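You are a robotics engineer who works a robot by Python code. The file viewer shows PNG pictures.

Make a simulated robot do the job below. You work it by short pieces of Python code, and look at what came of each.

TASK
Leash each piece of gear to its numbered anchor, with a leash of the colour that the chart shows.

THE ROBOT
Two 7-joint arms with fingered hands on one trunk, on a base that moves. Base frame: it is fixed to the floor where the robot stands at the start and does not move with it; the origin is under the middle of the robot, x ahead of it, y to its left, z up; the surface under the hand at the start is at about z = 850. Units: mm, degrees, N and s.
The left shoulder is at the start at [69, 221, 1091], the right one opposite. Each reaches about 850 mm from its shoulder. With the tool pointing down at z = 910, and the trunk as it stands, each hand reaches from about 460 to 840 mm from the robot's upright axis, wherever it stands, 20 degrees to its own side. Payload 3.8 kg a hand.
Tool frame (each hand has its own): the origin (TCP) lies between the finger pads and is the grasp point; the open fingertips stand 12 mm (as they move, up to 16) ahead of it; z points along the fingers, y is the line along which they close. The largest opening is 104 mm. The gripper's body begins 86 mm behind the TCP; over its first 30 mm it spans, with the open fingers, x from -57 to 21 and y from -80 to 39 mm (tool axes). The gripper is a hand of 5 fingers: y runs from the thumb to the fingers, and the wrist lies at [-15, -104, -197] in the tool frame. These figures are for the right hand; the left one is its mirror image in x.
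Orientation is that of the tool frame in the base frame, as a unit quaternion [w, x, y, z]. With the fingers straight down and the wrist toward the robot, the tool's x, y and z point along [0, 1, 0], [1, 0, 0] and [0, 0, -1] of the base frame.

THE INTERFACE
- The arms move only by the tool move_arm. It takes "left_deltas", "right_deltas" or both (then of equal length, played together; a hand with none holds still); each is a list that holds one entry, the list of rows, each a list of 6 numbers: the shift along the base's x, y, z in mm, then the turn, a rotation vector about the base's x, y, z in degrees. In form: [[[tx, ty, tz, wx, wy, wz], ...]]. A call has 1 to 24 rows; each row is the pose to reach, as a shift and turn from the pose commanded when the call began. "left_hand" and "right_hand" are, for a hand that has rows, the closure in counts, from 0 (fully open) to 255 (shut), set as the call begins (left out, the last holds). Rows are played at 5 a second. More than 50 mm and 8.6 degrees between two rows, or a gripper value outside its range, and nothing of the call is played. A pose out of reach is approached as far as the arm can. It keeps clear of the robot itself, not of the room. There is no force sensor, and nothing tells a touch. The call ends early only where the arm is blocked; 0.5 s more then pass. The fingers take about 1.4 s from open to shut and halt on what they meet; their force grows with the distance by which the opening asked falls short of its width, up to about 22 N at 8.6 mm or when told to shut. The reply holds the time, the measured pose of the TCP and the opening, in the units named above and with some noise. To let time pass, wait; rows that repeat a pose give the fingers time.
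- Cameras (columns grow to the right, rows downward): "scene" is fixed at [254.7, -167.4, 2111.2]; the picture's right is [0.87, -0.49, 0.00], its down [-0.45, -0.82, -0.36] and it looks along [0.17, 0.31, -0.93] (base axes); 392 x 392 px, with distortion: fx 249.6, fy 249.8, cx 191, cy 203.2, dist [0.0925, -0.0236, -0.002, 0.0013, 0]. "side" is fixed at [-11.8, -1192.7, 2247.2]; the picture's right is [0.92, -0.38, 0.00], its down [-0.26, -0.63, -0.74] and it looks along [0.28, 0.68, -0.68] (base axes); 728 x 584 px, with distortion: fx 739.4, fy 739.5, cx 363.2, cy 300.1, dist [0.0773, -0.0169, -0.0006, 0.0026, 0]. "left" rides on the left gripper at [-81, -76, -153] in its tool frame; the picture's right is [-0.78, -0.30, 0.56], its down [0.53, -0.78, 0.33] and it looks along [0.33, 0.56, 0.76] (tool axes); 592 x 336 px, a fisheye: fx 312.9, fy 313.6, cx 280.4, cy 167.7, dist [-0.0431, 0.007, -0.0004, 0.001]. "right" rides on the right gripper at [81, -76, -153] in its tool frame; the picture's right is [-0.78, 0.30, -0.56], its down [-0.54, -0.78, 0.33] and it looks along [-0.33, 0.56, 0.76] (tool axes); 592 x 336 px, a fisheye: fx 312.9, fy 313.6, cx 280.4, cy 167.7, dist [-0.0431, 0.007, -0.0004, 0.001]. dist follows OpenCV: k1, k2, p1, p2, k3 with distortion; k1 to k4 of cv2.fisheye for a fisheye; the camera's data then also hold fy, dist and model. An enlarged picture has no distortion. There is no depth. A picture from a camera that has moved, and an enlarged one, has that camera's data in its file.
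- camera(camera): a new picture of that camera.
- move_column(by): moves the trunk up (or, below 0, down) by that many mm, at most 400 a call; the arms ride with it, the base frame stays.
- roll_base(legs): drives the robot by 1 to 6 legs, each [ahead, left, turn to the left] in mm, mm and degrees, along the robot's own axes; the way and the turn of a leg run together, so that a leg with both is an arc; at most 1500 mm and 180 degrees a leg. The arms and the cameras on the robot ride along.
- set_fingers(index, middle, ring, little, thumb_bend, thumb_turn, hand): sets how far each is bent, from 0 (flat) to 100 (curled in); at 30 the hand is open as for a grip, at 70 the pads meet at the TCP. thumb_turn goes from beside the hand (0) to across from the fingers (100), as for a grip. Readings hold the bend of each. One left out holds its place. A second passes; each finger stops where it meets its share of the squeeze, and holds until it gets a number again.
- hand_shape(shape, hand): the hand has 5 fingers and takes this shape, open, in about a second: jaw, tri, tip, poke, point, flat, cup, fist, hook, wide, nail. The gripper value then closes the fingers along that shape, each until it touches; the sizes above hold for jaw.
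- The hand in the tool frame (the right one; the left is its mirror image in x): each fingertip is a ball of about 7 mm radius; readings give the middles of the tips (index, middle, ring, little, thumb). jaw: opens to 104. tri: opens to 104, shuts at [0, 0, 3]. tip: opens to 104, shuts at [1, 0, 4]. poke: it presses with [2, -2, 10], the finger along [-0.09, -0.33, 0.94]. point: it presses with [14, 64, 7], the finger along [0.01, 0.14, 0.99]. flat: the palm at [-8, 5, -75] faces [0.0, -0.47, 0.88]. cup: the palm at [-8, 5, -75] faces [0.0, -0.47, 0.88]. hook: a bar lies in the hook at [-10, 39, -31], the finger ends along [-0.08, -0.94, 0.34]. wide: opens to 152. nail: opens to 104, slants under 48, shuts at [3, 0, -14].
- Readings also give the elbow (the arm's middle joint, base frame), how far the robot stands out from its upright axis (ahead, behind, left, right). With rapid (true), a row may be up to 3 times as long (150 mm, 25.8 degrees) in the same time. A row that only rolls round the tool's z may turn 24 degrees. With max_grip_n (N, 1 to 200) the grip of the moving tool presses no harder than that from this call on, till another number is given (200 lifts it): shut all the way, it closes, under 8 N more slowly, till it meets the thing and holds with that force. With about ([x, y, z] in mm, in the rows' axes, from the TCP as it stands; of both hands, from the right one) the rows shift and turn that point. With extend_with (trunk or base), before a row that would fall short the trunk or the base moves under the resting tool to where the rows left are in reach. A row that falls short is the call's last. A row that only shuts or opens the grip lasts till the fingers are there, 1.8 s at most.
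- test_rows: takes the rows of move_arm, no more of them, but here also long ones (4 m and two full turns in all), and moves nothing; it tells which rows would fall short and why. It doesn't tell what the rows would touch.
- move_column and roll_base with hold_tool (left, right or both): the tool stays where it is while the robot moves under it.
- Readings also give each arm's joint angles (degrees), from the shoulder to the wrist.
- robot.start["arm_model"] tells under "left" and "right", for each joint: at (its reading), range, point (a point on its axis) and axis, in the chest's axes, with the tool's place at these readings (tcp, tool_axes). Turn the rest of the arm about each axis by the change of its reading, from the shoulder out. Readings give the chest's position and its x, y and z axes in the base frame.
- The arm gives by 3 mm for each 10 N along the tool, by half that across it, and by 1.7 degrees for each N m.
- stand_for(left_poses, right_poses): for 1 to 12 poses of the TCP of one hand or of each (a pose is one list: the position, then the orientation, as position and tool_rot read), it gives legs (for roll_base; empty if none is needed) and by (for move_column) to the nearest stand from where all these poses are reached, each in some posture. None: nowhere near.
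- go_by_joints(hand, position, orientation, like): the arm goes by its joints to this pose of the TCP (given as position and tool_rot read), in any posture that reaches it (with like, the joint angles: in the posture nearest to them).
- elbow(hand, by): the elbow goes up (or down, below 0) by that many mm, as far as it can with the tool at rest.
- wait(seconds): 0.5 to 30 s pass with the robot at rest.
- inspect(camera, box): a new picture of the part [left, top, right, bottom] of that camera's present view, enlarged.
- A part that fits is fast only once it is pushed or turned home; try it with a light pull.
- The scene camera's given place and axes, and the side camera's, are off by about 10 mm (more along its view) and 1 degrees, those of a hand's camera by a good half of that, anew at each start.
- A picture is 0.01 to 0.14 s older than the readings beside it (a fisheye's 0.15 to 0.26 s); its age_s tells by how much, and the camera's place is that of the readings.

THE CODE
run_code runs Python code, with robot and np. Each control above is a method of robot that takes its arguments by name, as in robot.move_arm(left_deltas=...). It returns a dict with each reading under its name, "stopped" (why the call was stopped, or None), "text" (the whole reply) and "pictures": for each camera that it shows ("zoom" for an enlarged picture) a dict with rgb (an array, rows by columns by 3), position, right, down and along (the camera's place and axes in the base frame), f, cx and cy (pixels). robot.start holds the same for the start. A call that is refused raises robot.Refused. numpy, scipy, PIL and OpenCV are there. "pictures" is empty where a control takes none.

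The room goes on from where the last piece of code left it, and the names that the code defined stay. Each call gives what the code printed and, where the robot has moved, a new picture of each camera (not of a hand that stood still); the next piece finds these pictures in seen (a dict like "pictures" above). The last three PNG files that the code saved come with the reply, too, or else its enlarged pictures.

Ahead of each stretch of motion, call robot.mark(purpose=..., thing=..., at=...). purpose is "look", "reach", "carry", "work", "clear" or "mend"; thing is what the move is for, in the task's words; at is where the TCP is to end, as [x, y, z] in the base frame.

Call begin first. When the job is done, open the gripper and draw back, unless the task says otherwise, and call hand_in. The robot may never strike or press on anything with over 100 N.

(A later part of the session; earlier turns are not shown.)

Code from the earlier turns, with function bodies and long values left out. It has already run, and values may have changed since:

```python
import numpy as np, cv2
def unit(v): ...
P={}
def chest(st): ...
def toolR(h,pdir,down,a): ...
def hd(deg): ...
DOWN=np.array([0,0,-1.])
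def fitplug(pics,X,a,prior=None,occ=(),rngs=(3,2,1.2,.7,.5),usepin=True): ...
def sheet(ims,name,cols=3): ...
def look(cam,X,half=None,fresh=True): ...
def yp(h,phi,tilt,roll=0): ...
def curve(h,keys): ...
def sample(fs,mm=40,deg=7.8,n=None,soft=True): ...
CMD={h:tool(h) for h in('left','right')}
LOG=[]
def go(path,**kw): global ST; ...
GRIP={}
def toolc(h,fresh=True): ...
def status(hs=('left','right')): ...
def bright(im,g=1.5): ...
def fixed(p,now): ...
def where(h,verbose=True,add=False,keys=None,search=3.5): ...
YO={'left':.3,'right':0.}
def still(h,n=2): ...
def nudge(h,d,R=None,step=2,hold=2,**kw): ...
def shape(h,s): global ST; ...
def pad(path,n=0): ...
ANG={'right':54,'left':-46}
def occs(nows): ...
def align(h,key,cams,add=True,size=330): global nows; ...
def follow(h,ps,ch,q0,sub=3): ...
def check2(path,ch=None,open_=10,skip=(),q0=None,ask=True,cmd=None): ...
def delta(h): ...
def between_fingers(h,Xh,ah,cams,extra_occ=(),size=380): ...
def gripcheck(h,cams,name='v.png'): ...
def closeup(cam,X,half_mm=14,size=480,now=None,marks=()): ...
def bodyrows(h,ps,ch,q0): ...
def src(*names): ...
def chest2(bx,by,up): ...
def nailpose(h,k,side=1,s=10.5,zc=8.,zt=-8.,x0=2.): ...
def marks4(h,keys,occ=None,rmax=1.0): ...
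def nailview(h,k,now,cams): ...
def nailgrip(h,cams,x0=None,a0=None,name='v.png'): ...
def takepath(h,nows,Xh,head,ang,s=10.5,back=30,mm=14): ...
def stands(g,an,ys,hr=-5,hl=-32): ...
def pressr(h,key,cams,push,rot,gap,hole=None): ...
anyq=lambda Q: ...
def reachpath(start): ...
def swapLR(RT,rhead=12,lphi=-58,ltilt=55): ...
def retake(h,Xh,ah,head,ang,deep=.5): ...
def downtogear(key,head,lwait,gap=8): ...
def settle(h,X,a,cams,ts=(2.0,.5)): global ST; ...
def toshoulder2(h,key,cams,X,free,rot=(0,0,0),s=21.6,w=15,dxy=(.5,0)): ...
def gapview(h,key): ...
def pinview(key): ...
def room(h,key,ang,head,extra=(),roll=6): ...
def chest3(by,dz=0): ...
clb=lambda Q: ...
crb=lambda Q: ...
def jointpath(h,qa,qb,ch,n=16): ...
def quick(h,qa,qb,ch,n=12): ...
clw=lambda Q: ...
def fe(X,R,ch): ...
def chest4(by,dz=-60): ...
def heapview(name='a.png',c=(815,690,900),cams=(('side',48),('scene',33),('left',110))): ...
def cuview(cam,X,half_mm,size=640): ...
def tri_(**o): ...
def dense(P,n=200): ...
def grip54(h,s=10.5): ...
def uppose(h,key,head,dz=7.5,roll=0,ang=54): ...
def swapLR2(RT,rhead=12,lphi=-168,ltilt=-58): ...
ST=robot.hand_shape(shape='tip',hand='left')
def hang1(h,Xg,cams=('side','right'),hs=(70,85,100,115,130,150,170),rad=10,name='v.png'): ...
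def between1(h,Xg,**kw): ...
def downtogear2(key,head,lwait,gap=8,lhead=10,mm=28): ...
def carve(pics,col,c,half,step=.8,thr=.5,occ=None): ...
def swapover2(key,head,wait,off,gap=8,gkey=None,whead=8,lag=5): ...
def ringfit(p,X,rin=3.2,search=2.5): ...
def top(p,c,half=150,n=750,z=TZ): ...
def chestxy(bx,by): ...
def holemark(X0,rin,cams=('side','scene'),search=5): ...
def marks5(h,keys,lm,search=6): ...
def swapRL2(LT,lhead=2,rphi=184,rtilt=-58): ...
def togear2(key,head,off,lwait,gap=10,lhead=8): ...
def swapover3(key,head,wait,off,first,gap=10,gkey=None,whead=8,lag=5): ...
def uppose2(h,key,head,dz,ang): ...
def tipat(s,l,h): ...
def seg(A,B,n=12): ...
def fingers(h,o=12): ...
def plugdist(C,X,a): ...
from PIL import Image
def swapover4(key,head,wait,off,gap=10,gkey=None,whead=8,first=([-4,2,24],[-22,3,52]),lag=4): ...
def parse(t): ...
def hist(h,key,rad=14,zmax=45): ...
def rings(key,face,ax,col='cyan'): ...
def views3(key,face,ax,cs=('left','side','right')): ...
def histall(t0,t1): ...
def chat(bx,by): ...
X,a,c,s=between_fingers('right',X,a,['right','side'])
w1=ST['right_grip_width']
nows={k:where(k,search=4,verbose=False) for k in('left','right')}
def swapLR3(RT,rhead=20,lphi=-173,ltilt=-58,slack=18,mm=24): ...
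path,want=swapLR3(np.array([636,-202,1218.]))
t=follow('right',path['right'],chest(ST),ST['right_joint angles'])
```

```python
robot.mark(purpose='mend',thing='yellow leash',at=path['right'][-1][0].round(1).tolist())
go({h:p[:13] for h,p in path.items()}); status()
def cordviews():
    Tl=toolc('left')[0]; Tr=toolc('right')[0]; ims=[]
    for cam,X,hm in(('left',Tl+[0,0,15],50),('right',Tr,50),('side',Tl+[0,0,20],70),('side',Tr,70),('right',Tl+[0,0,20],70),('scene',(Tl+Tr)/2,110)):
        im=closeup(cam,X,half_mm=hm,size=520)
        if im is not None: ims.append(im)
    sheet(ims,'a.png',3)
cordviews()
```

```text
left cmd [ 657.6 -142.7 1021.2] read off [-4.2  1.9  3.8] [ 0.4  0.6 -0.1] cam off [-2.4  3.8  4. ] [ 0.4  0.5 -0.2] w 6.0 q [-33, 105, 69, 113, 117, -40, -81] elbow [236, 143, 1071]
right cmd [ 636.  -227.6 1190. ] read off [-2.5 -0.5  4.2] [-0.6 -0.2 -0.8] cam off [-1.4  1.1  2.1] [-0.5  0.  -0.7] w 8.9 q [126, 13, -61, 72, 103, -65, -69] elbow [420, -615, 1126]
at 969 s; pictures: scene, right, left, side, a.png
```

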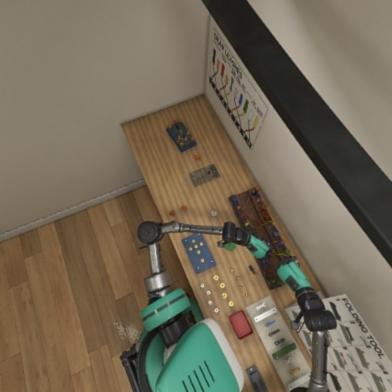

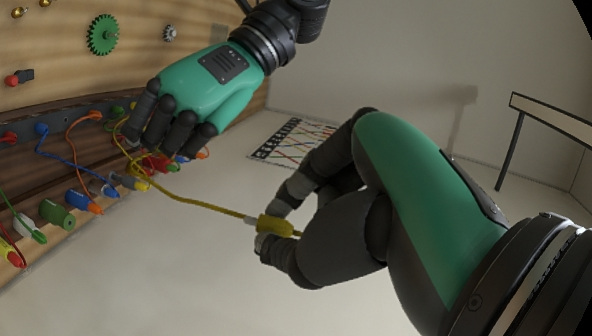

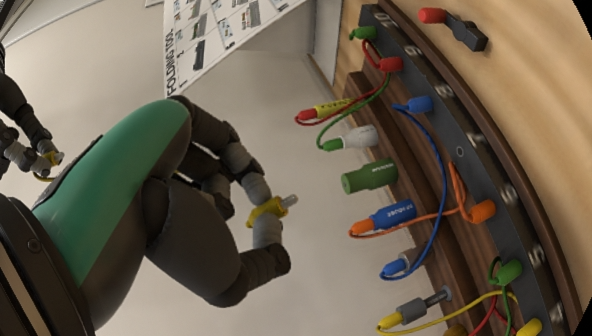

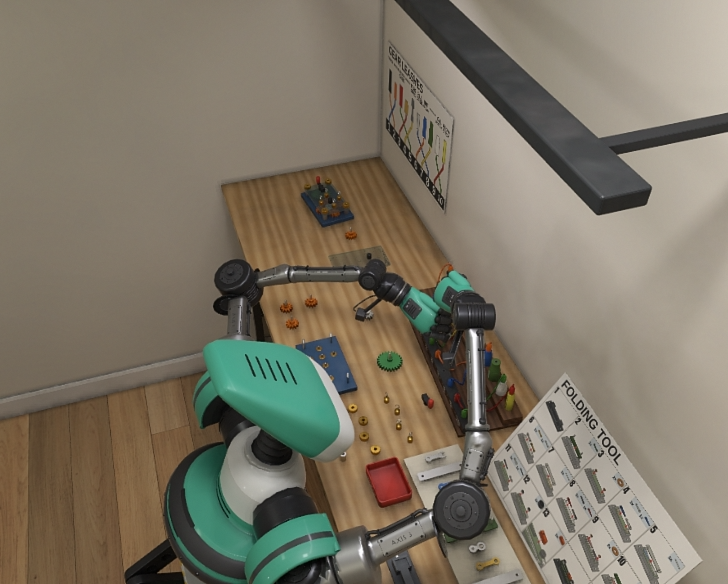

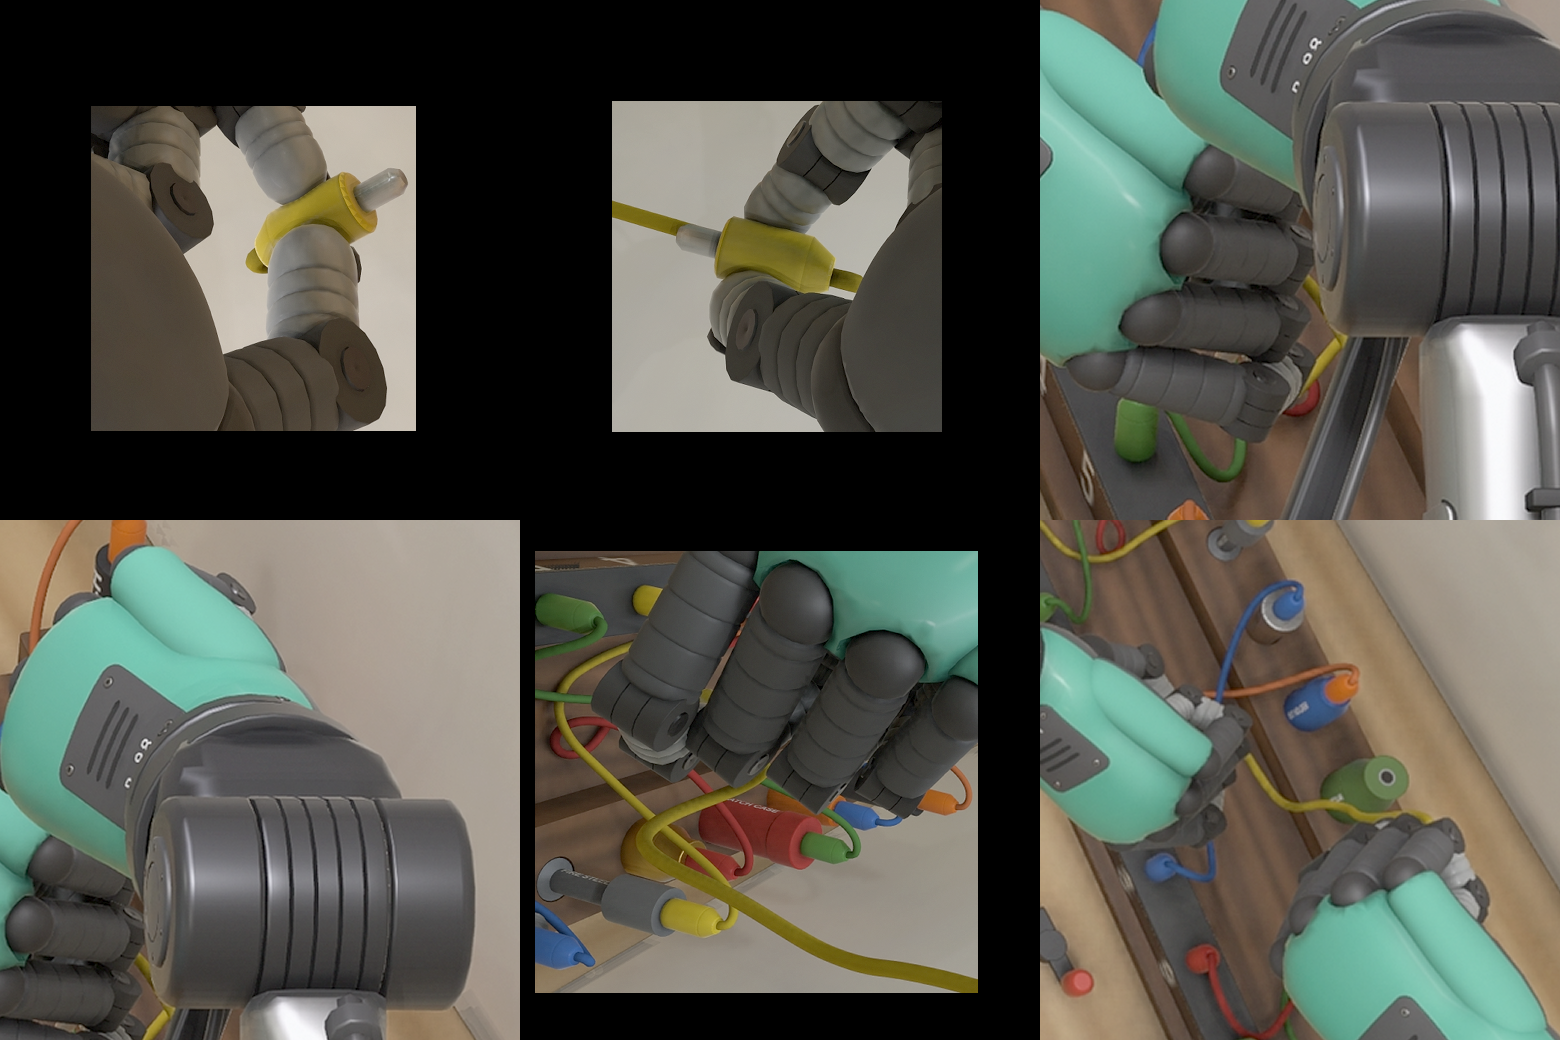

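```python
go({h:p[13:] for h,p in path.items()}); status()
nows={k:where(k,search=5) for k in('left','right')}
T,R=nows['left']; x,a=GRIP['left']; back=T+R@(x-21*a); Tr,Rr=nows['right']; xr,ar=GRIP['right']; print('left plug back',back.round(1),'right plug back',(Tr+Rr@(xr-21*ar)).round(1))
cordviews()
```

```text
left cmd [ 649.5 -196.8  998.4] read off [-3.4 -0.1  0.1] [ 0.4  0.4 -0.4] cam off [-3.3  2.   0.4] [ 0.3  0.2 -0.3] w 5.7 q [-34, 111, 66, 124, 77, -34, -36] elbow [257, 131, 1092]
right cmd [ 636. -202. 1218.] read off [-3.8 -1.1  1.6] [-0.5 -0.3 -0.7] cam off [-1.8 -0.4  4.1] [-0.5 -0.2 -0.6] w 8.9 q [132, 8, -64, 67, 97, -64, -60] elbow [402, -587, 1157]
left located: off command [-4.   2.  -0.8] [ 0.36  0.35 -0.36] | camera place moved by [-0.92 -0.13 -1.01  0.11  0.15 -0.04] | marks 2 [0.11 0.03]
right located: off command [-2.6 -0.7  3.1] [-0.5  -0.29 -0.61] | camera place moved by [-0.68 -0.19 -0.96  0.01 -0.06 -0.02] | marks 1 [0.03]
left plug back [ 640.8 -195.5 1011.2] right plug back [ 634.3 -201.6 1230.8]
at 971 s; pictures: scene, right, left, side, a.png
```

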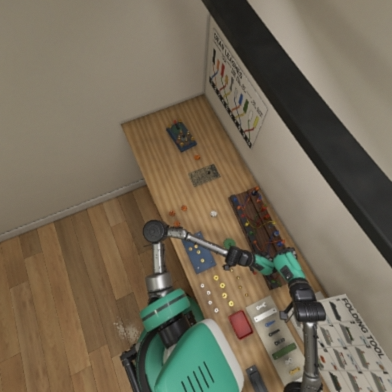

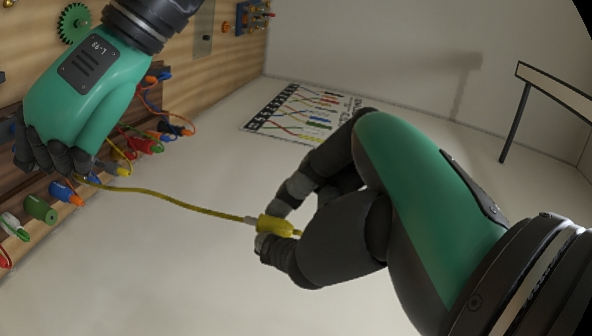

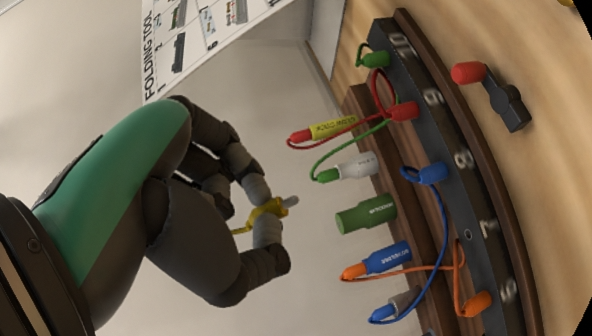

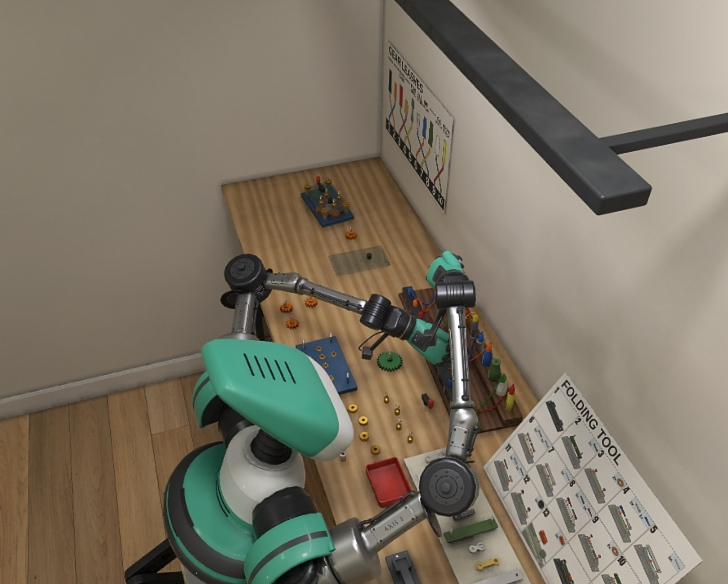

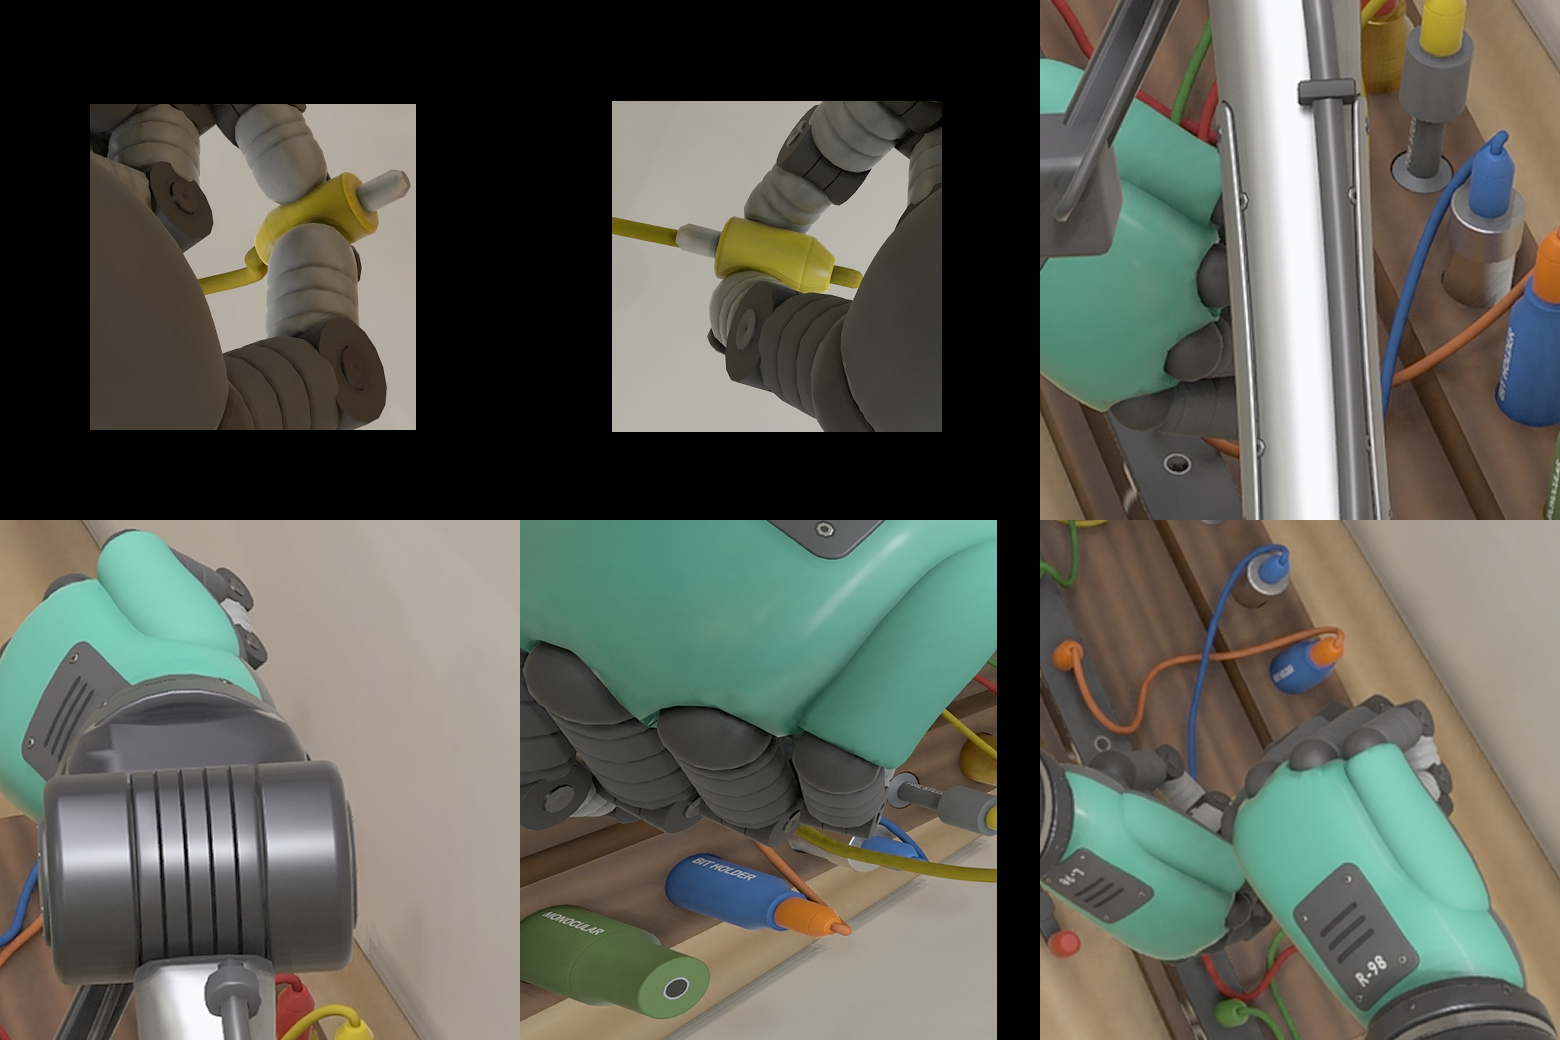

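```python
nudge('left',[1.5,0,-11],step=3.5,hold=1); status()
r=robot.inspect(camera='right',box=[40,110,320,290]); a1=bright(Image.fromarray(r['pictures']['zoom']['rgb']))
sheet([a1.resize((900,int(900*a1.height/a1.width))),closeup('left',toolc('left')[0]+[0,0,10],half_mm=30,size=560)],'a.png',2)
```

```text
left cmd [ 651.  -196.8  987.4] read off [-2.   0.6  0.3] [ 0.4  0.4 -0.4] cam off [-2.6  1.3 -0.9] [ 0.4  0.3 -0.4] w 5.4 q [-35, 111, 65, 124, 75, -32, -34] elbow [258, 133, 1089]
right cmd [ 636. -202. 1218.] read off [-3.8 -1.1  1.6] [-0.5 -0.3 -0.7] cam off [-1.8 -0.4  4.1] [-0.5 -0.2 -0.6] w 8.9 q [132, 8, -64, 67, 98, -64, -60] elbow [402, -587, 1157]
at 972 s; pictures: scene, left, side, a.png
```

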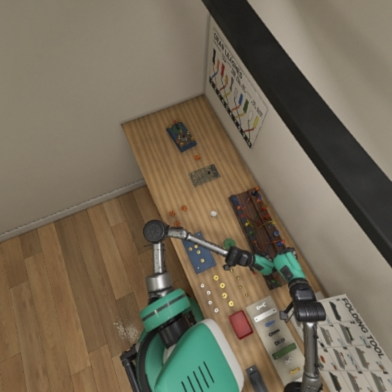

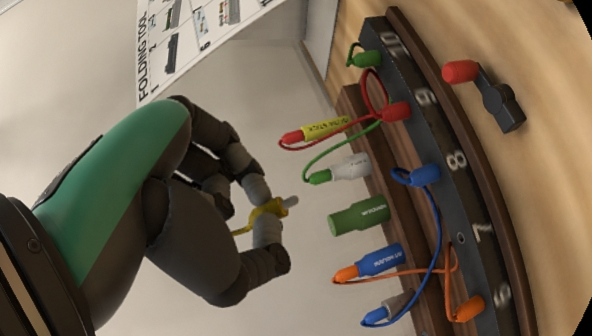

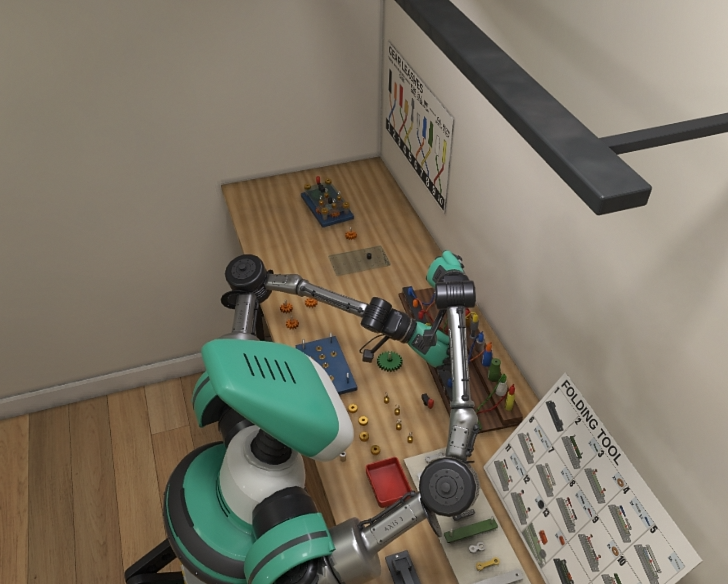

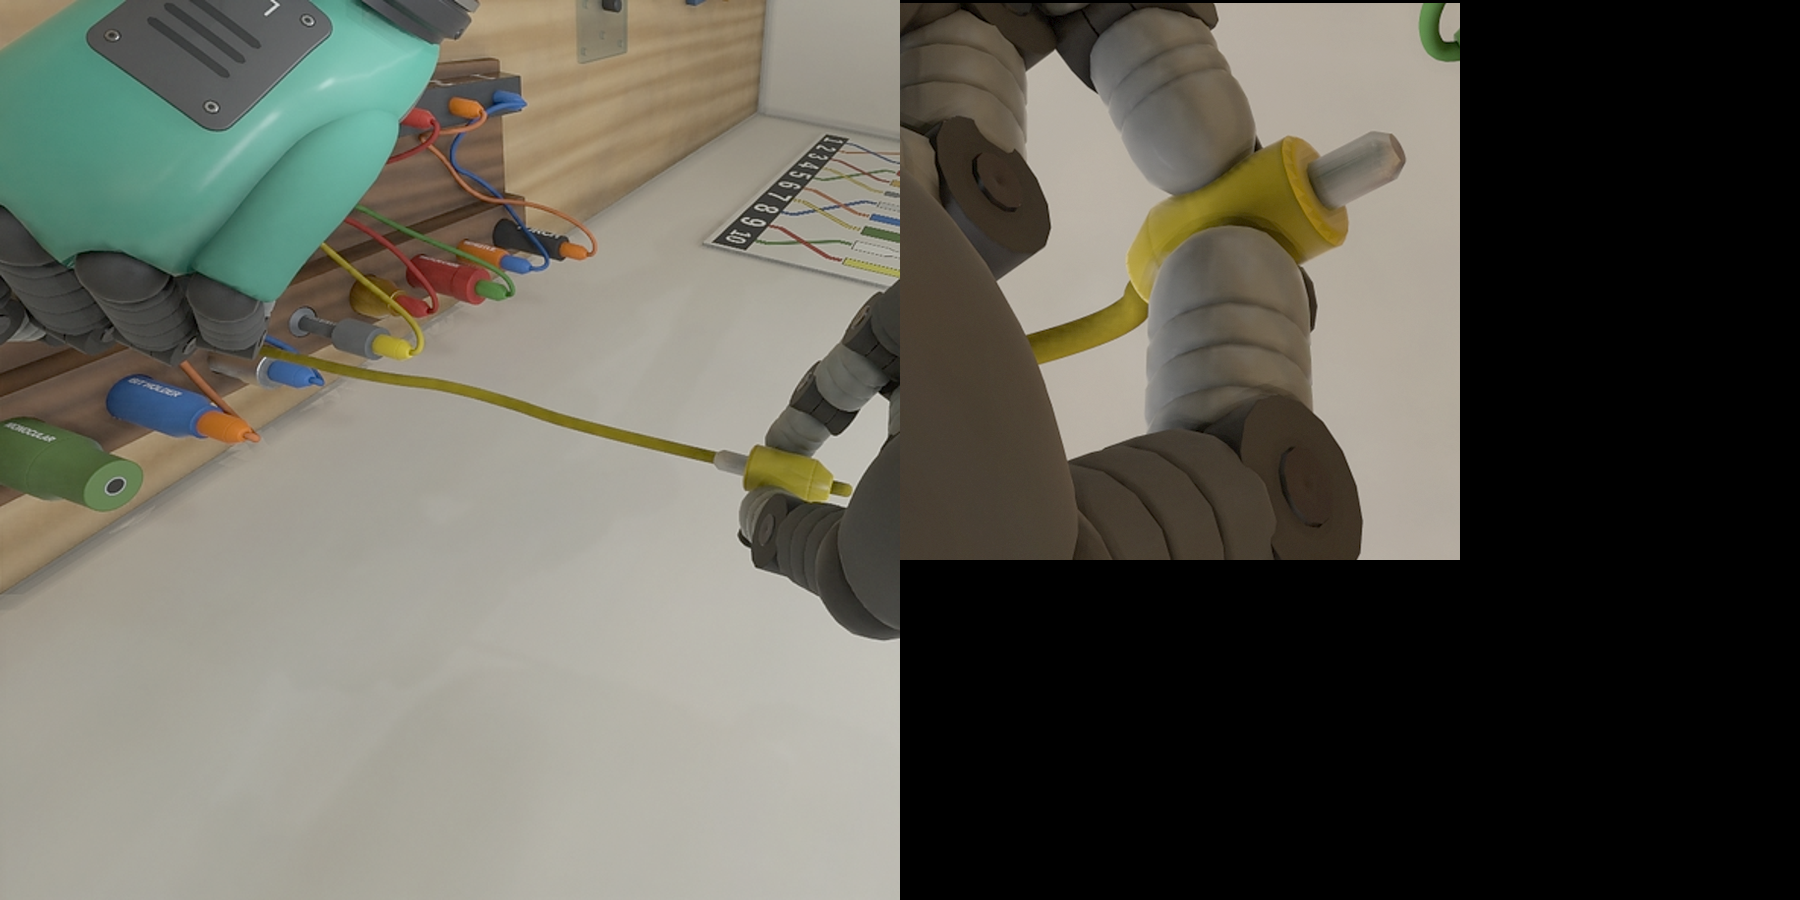

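```python
robot.mark(purpose='reach',thing='yellow leash plug',at=(CMD['left'][0]+[-8,0,-3]).round(1).tolist())
shape('left','tip'); ANG['left']=54; YO['left']=1.3; status()
nows={k:where(k,search=5) for k in('left','right')}
Tr,Rr=nows['right']; Xg=Tr+Rr@[0,1,3.3]+9*hd(28)+[0,0,-247]; print(Xg)
X,a,Y,b=hang1('left',Xg,rad=14)
```

```text
left cmd [ 651.  -196.8  987.4] read off [-2.   0.4  0.5] [ 0.4  0.4 -0.4] cam off [-2.6  1.2 -0.9] [ 0.4  0.3 -0.4] w 95.2 q [-35, 111, 65, 124, 75, -32, -34] elbow [258, 133, 1089]
right cmd [ 636. -202. 1218.] read off [-3.8 -1.2  1.6] [-0.5 -0.3 -0.7] cam off [-1.9 -0.5  4.1] [-0.5 -0.2 -0.6] w 8.9 q [132, 8, -64, 67, 98, -64, -60] elbow [402, -587, 1157]
left located: off command [-3.3  2.1 -0.4] [ 0.4   0.33 -0.43] | camera place moved by [-0.64  0.85  0.41  0.05  0.02  0.01] | marks 2 [0.15 0.08]
right located: off command [-2.6 -0.7  3.1] [-0.5  -0.28 -0.61] | camera place moved by [-0.69 -0.22 -0.96  0.01 -0.06 -0.01] | marks 1 [0.03]
[ 643.52764193 -196.70927834  972.16675906]
own camera [ 642.9 -192.5  971.6] [ 0.12   0.139 -0.983] [76] 0.44 [0.73 0.25 0.11] [-0.06]
cord [ 642.8 -192.5  971.6] [-0.003  0.004 -1.   ] {'right': 6} 0.96
at 977 s; pictures: scene, left, side, v.png
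```

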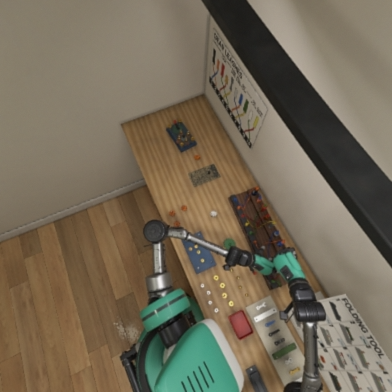

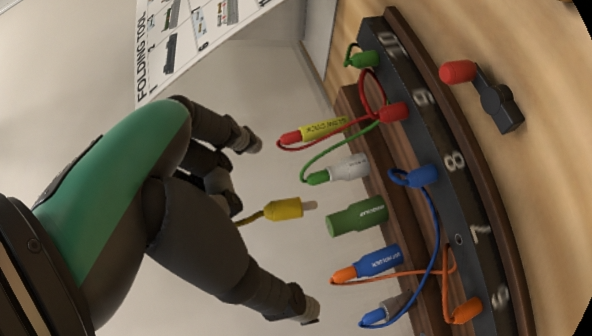

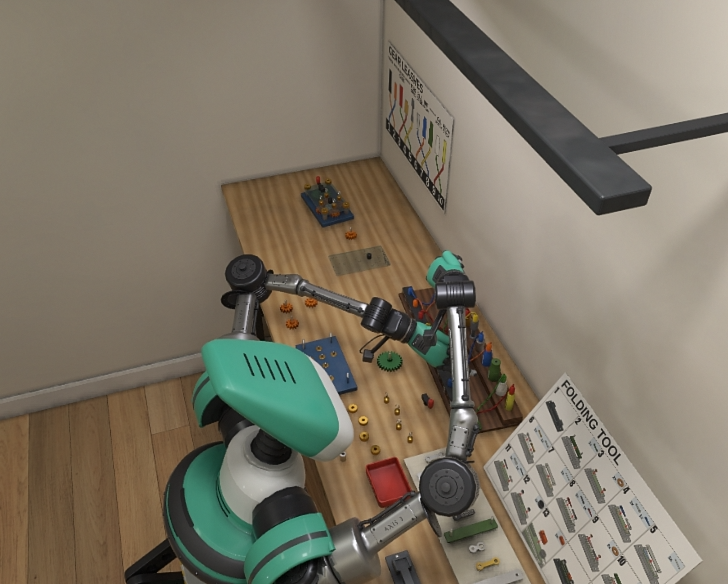

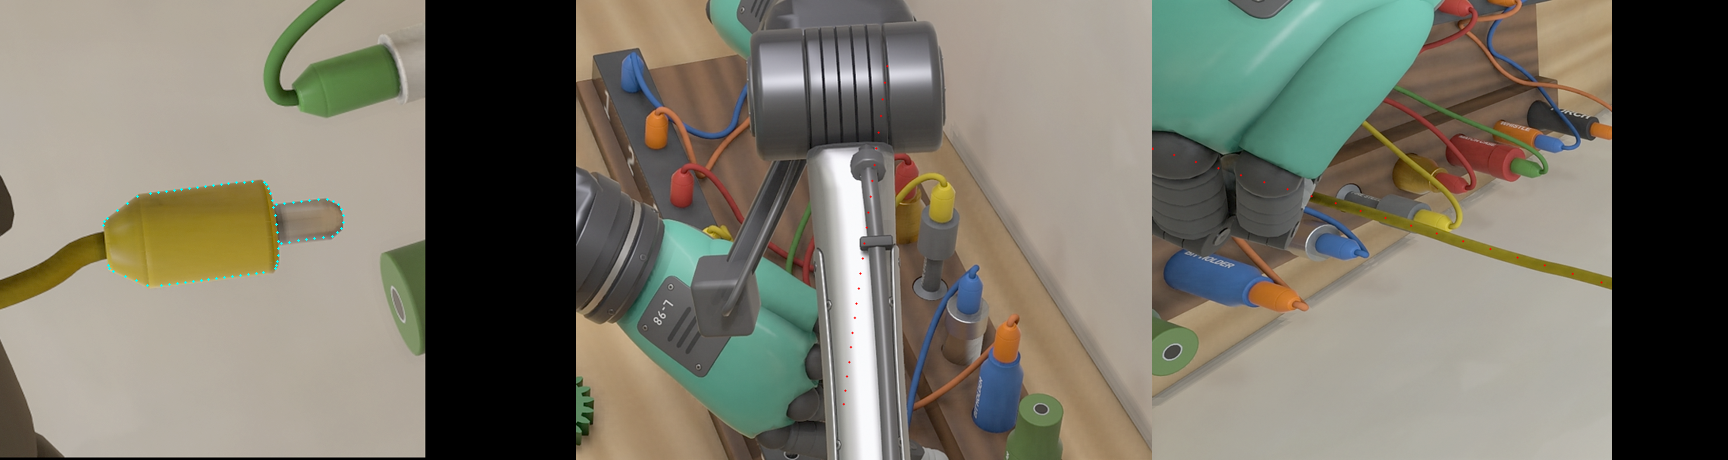

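```python
T,R=nows['left']; C=T+R@np.array([-81,-76,-153.]); v=unit(X-C); Xh=X+1.5*v; ah=a; print(Xh,v)
retake('left',Xh,ah,7,58,deep=-.3)
nows={k:where(k,search=4,verbose=False) for k in('left','right')}
X,a,c,s=between1('left',Xh); print(ST['left_fingertips'][::4],ST['left_grip_width'])
```

```text
[ 644.29041276 -192.96925267  971.32402891] [ 0.94455822 -0.28805211 -0.15759366]
own camera [ 640.6 -194.3  970.6] [ 0.085  0.092 -0.992] [76] 0.45 [0.5  0.17 0.07] [-0.01]
cord [ 640.6 -194.2  970.6] [-0.003  0.003 -1.   ] {'right': 6} 2.54
cord-plug [0.9 1.  0. ] | [ 640.9 -194.4  970.6] s 10.4 delta -2.0 side 2.9 base [-1.8 -3.2 -0.4] angle 52.6 -4.5
[[-0.4, 20.2, 3.4], [-0.5, -22.6, 1.6]] 32.9
at 980 s; pictures: scene, left, side, v.png
```

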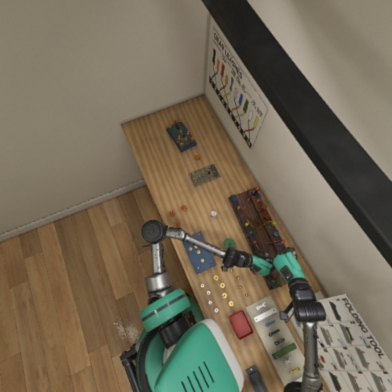

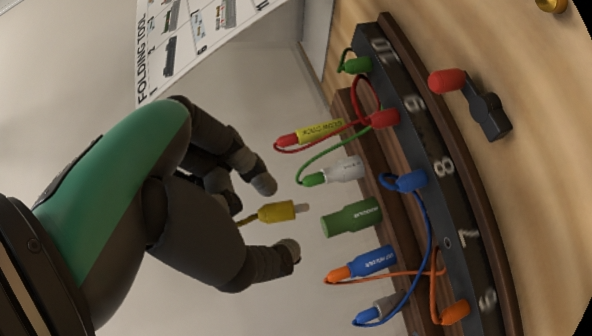

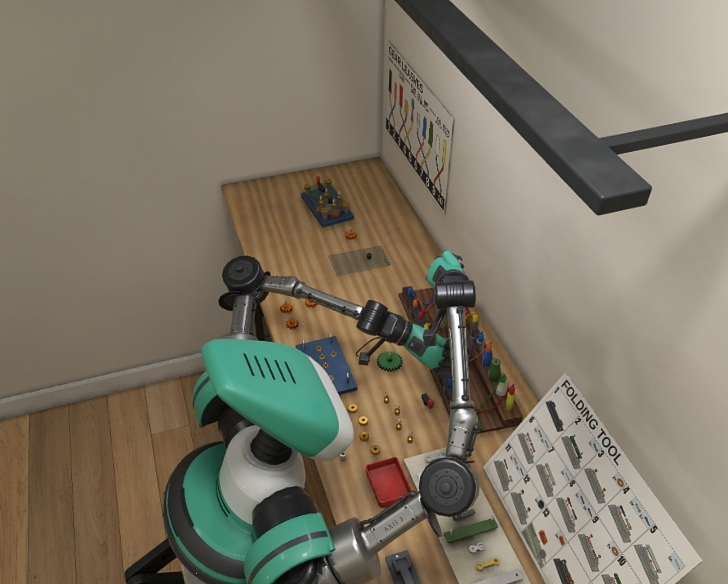

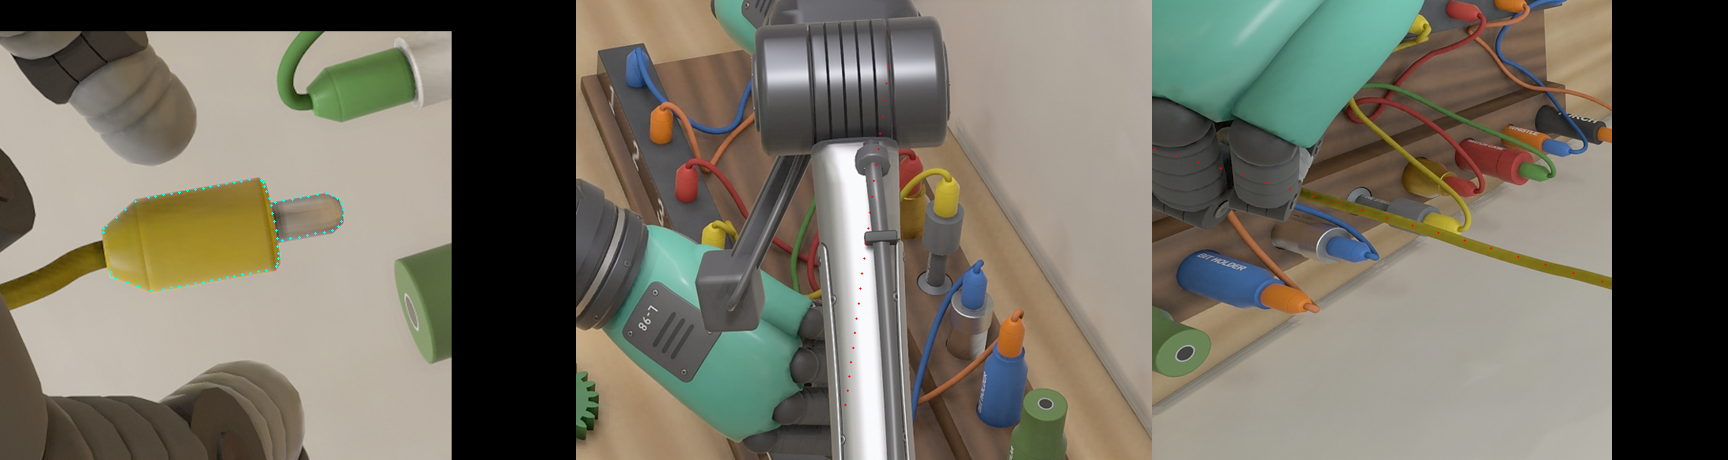

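```python
T,R=nows['left']; nudge('left',2.0*R[:,1]-.3*hd(7),hold=2)
nows={k:where(k,search=4,verbose=False) for k in('left','right')}
X,a,c,s=between1('left',X); print(ST['left_fingertips'][::4],ST['left_grip_width'])
for i in range(2):
    p=fixed(look('left',X-8*a),nows['left']); X2,a2,info=fitplug([p],X,a,occ=occs(nows)); print(X2.round(1),a2.round(3),info['bias'])
```

```text
own camera [ 640.5 -194.4  970.7] [ 0.084  0.091 -0.992] [76] 0.45 [0.54 0.18 0.08] [-0.01]
cord [ 640.5 -194.3  970.7] [-0.002  0.003 -1.   ] {'right': 6} 2.55
cord-plug [0.9 1.  0. ] | [ 640.8 -194.5  970.6] s 11.4 delta -2.5 side 0.1 base [-2.5 -0.4 -0.2] angle 52.6 -4.4
[[-1.2, 20.3, 4.0], [0.1, -22.0, 3.8]] 28.4
[ 638.9 -193.8  970.9] [ 0.096  0.087 -0.992] [-0.09]
[ 638.8 -193.8  970.9] [ 0.097  0.087 -0.991] [-0.09]
at 981 s; pictures: scene, left, side, v.png
```

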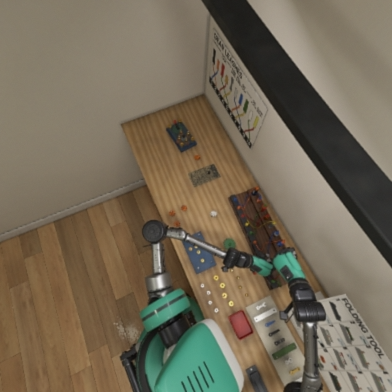

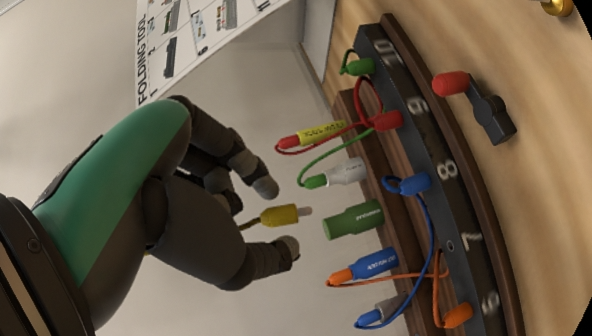

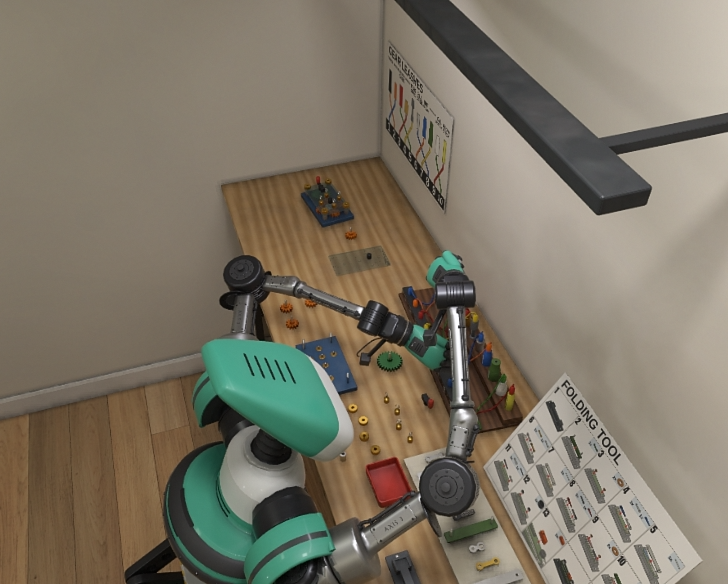

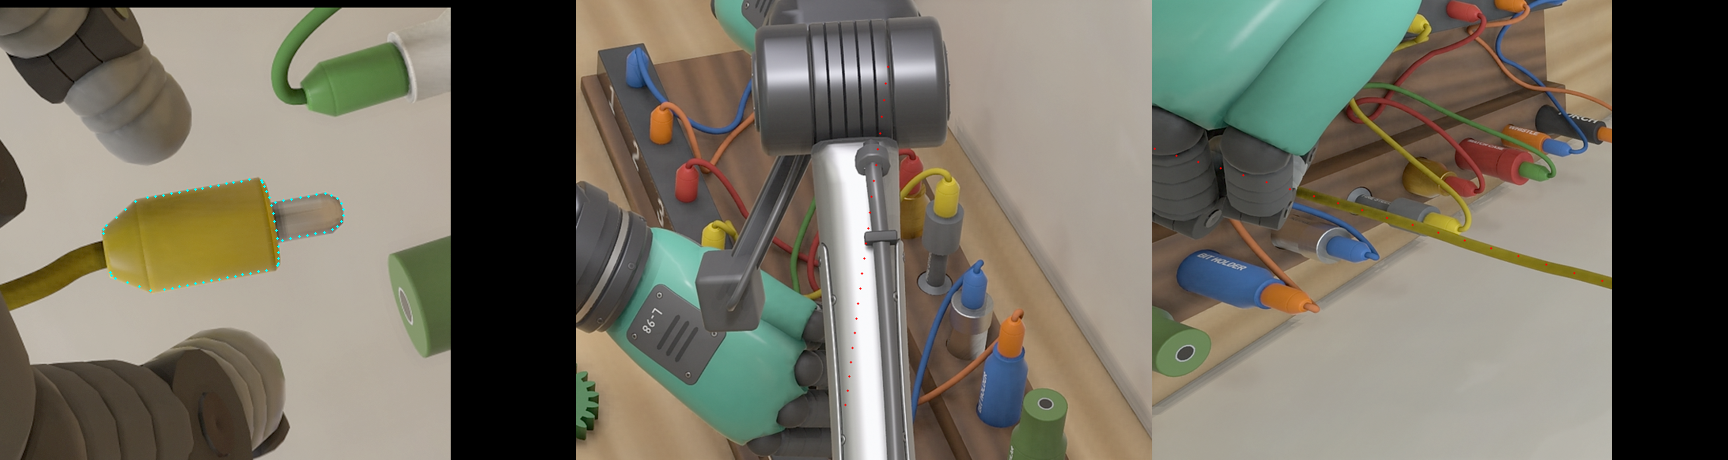

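```python
nudge('left',-.9*hd(7)+[0,0,-.9],hold=1)
GRIP['left']=(np.array([0,YO['left'],3.3])+10.2*GRIP['left'][1],GRIP['left'][1])
go({'left':still('left',1)},left_hand=255,max_grip_n=6); w1=ST['left_grip_width']
go({'left':still('left',2)})
nows={k:where(k,search=4,verbose=False) for k in('left','right')}
r=gripcheck('left',['left']); print(w1,delta('left'),ST['left_fingertips'][::4],ST['left_grip_width'],ST['left_bend'],ST['right_grip_width'])
sheet([closeup('left',nows['left'][0],half_mm=26,size=600,now=nows['left']),closeup('right',nows['right'][0],half_mm=26,size=600,now=nows['right'])],'a.png',2)
```

```text
left tips [[-1.4, 7.8, 4.1], [0.7, -14.0, 2.9]] apart 21.8 w 7.6
left plug: face [-10.36  -1.14   7.61] s 10.3 axis at [-2.1 -0.5  1.4] angle 53.1 skew -3.4 | n [65] rms 0.65 sd [0.5  0.17 0.07] bias [-0.]
delta -2.8
7.9 -2.8 [[-1.4, 7.8, 4.1], [0.7, -14.0, 2.9]] 7.6 [68.0, 100.0, 100.0, 100.0, 65.0, 100.0] 8.9
at 984 s; pictures: scene, left, side, v.png, a.png
```

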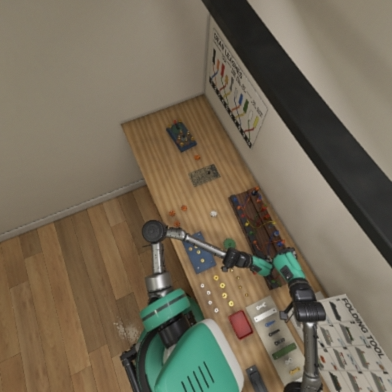

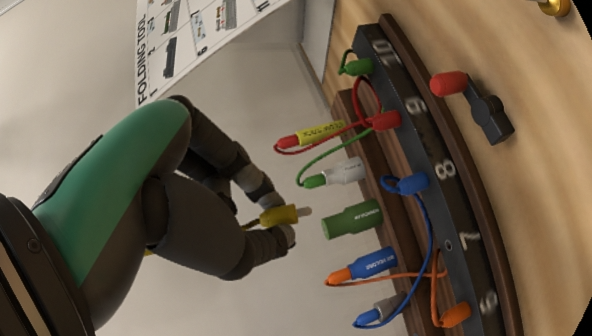

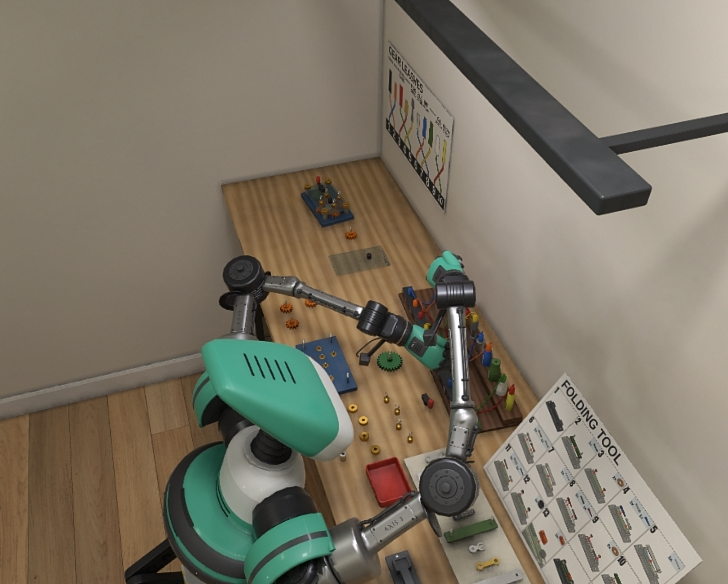

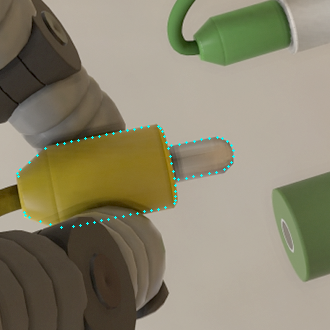

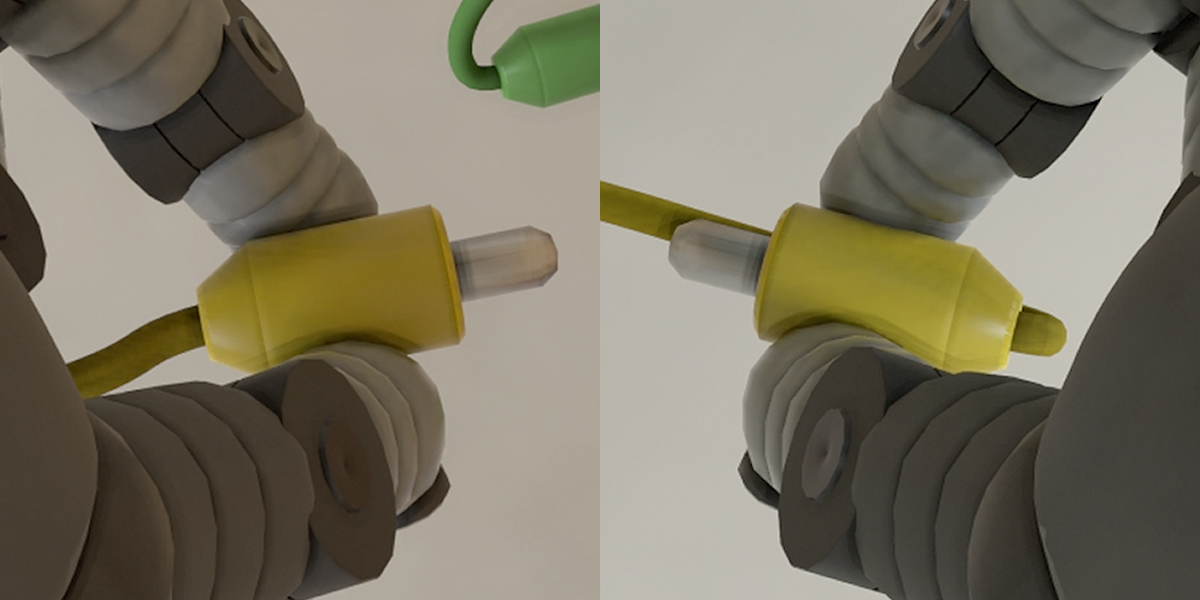

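```python
x,a=GRIP['left']; GRIP['left']=(x+1.7*np.array([.39,.42,.82]),a); YO['left']=.3; YO['right']=.6
HEAD=-8; print(P['G8'],room('right','G8',54,HEAD))
path=downtogear2('G8',HEAD,P['G8']+[-56,138,100],gap=12,lhead=4,mm=26)
```

```text
[ 750.28227027 -204.65805587  935.2237791 ] [(15.0, 'pG7', 'indexDIP'), (13.5, 'pG7', 'indexDIP'), (18.8, 'pG7', 'indexDIP'), (17.3, 'pG9', 'thumbd')]
right 16 rows; margin 29 at 11 err 0.0 step 10 end q [118, 6, -92, 74, 56, -43, -14] elbow [434.0, -578.0, 1076.0] clear ((22.9, 'pG7', 'indexm'), 13) body 72
left 16 rows; margin 18 at 0 err 0.0 step 10 end q [-35, 106, 70, 100, 119, -44, -84] elbow [240.0, 141.0, 1078.0] clear ((80.0, 'pA9', 'indexm'), 0) body 171
between arms ((46.7, 'indexPIP', 'indexMCP'), 11)
robot: every row is in reach
[231, 222, 212, 200, 187, 175, 165, 159, 156, 155, 151, 151, 159, 164, 164, 164]
at 984 s; pictures: scene, side
```

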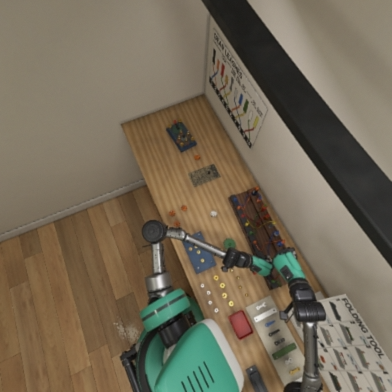

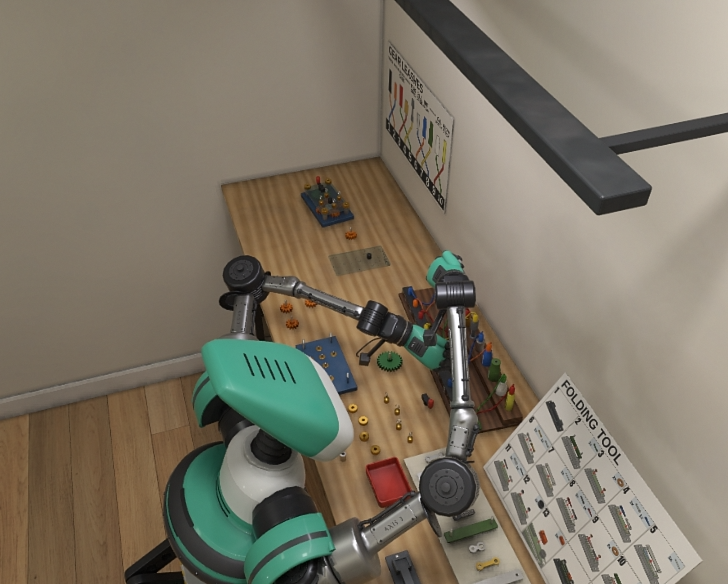

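```python
path=downtogear2('G8',HEAD,P['G8']+[-52,142,102],gap=12,lhead=4,mm=24)
robot.mark(purpose='carry',thing='yellow leash plug to the monocular',at=path['right'][-1][0].round(1).tolist())
go(path); status()
cams=['right','side','left']
e=align('right','G8',cams,size=400)
```

```text
right 17 rows; margin 29 at 12 err 0.0 step 10 end q [118, 6, -92, 74, 56, -43, -14] elbow [434.0, -578.0, 1076.0] clear ((22.9, 'pG7', 'indexm'), 14) body 73
left 17 rows; margin 18 at 0 err 0.0 step 10 end q [-36, 106, 70, 99, 120, -44, -86] elbow [242.0, 140.0, 1079.0] clear ((80.1, 'pA9', 'indexm'), 0) body 171
between arms ((50.4, 'indexPIP', 'indexMCP'), 12)
robot: every row is in reach
[231, 222, 213, 201, 189, 178, 169, 163, 159, 158, 156, 153, 154, 162, 167, 167, 167]
left cmd [ 698.3  -62.7 1037.2] read off [-1.9 -1.3  2.1] [ 0.7  0.3 -0.3] cam off [-2.8  2.8  1.4] [ 0.8  0.2 -0.2] w 7.5 q [-32, 107, 68, 99, 120, -45, -85] elbow [240, 139, 1079]
right cmd [ 751.5 -204.2  966.5] read off [-3.  -0.8  2.3] [-0.6  0.1 -0.5] cam off [-1.3  0.2  2.5] [-0.3  0.3 -0.5] w 8.9 q [122, 6, -94, 74, 58, -44, -12] elbow [432, -579, 1084]
right located: off command [-3.   0.4  2.9] [-0.41  0.28 -0.51] | camera place moved by [-1.68  0.2   0.47 -0.06  0.    0.  ] | marks 2 [0.06 0.02]
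right plug s 9.4 axis at [0.7 0.3 2.2] angle 55.5 skew -1.9 [62, 19, 40] 0.59 [-0.45, 0.08] | tip-socket [-1.06  0.55 12.87] [-0.038 -0.02 ]
at 988 s; pictures: scene, right, left, side, v.png
```

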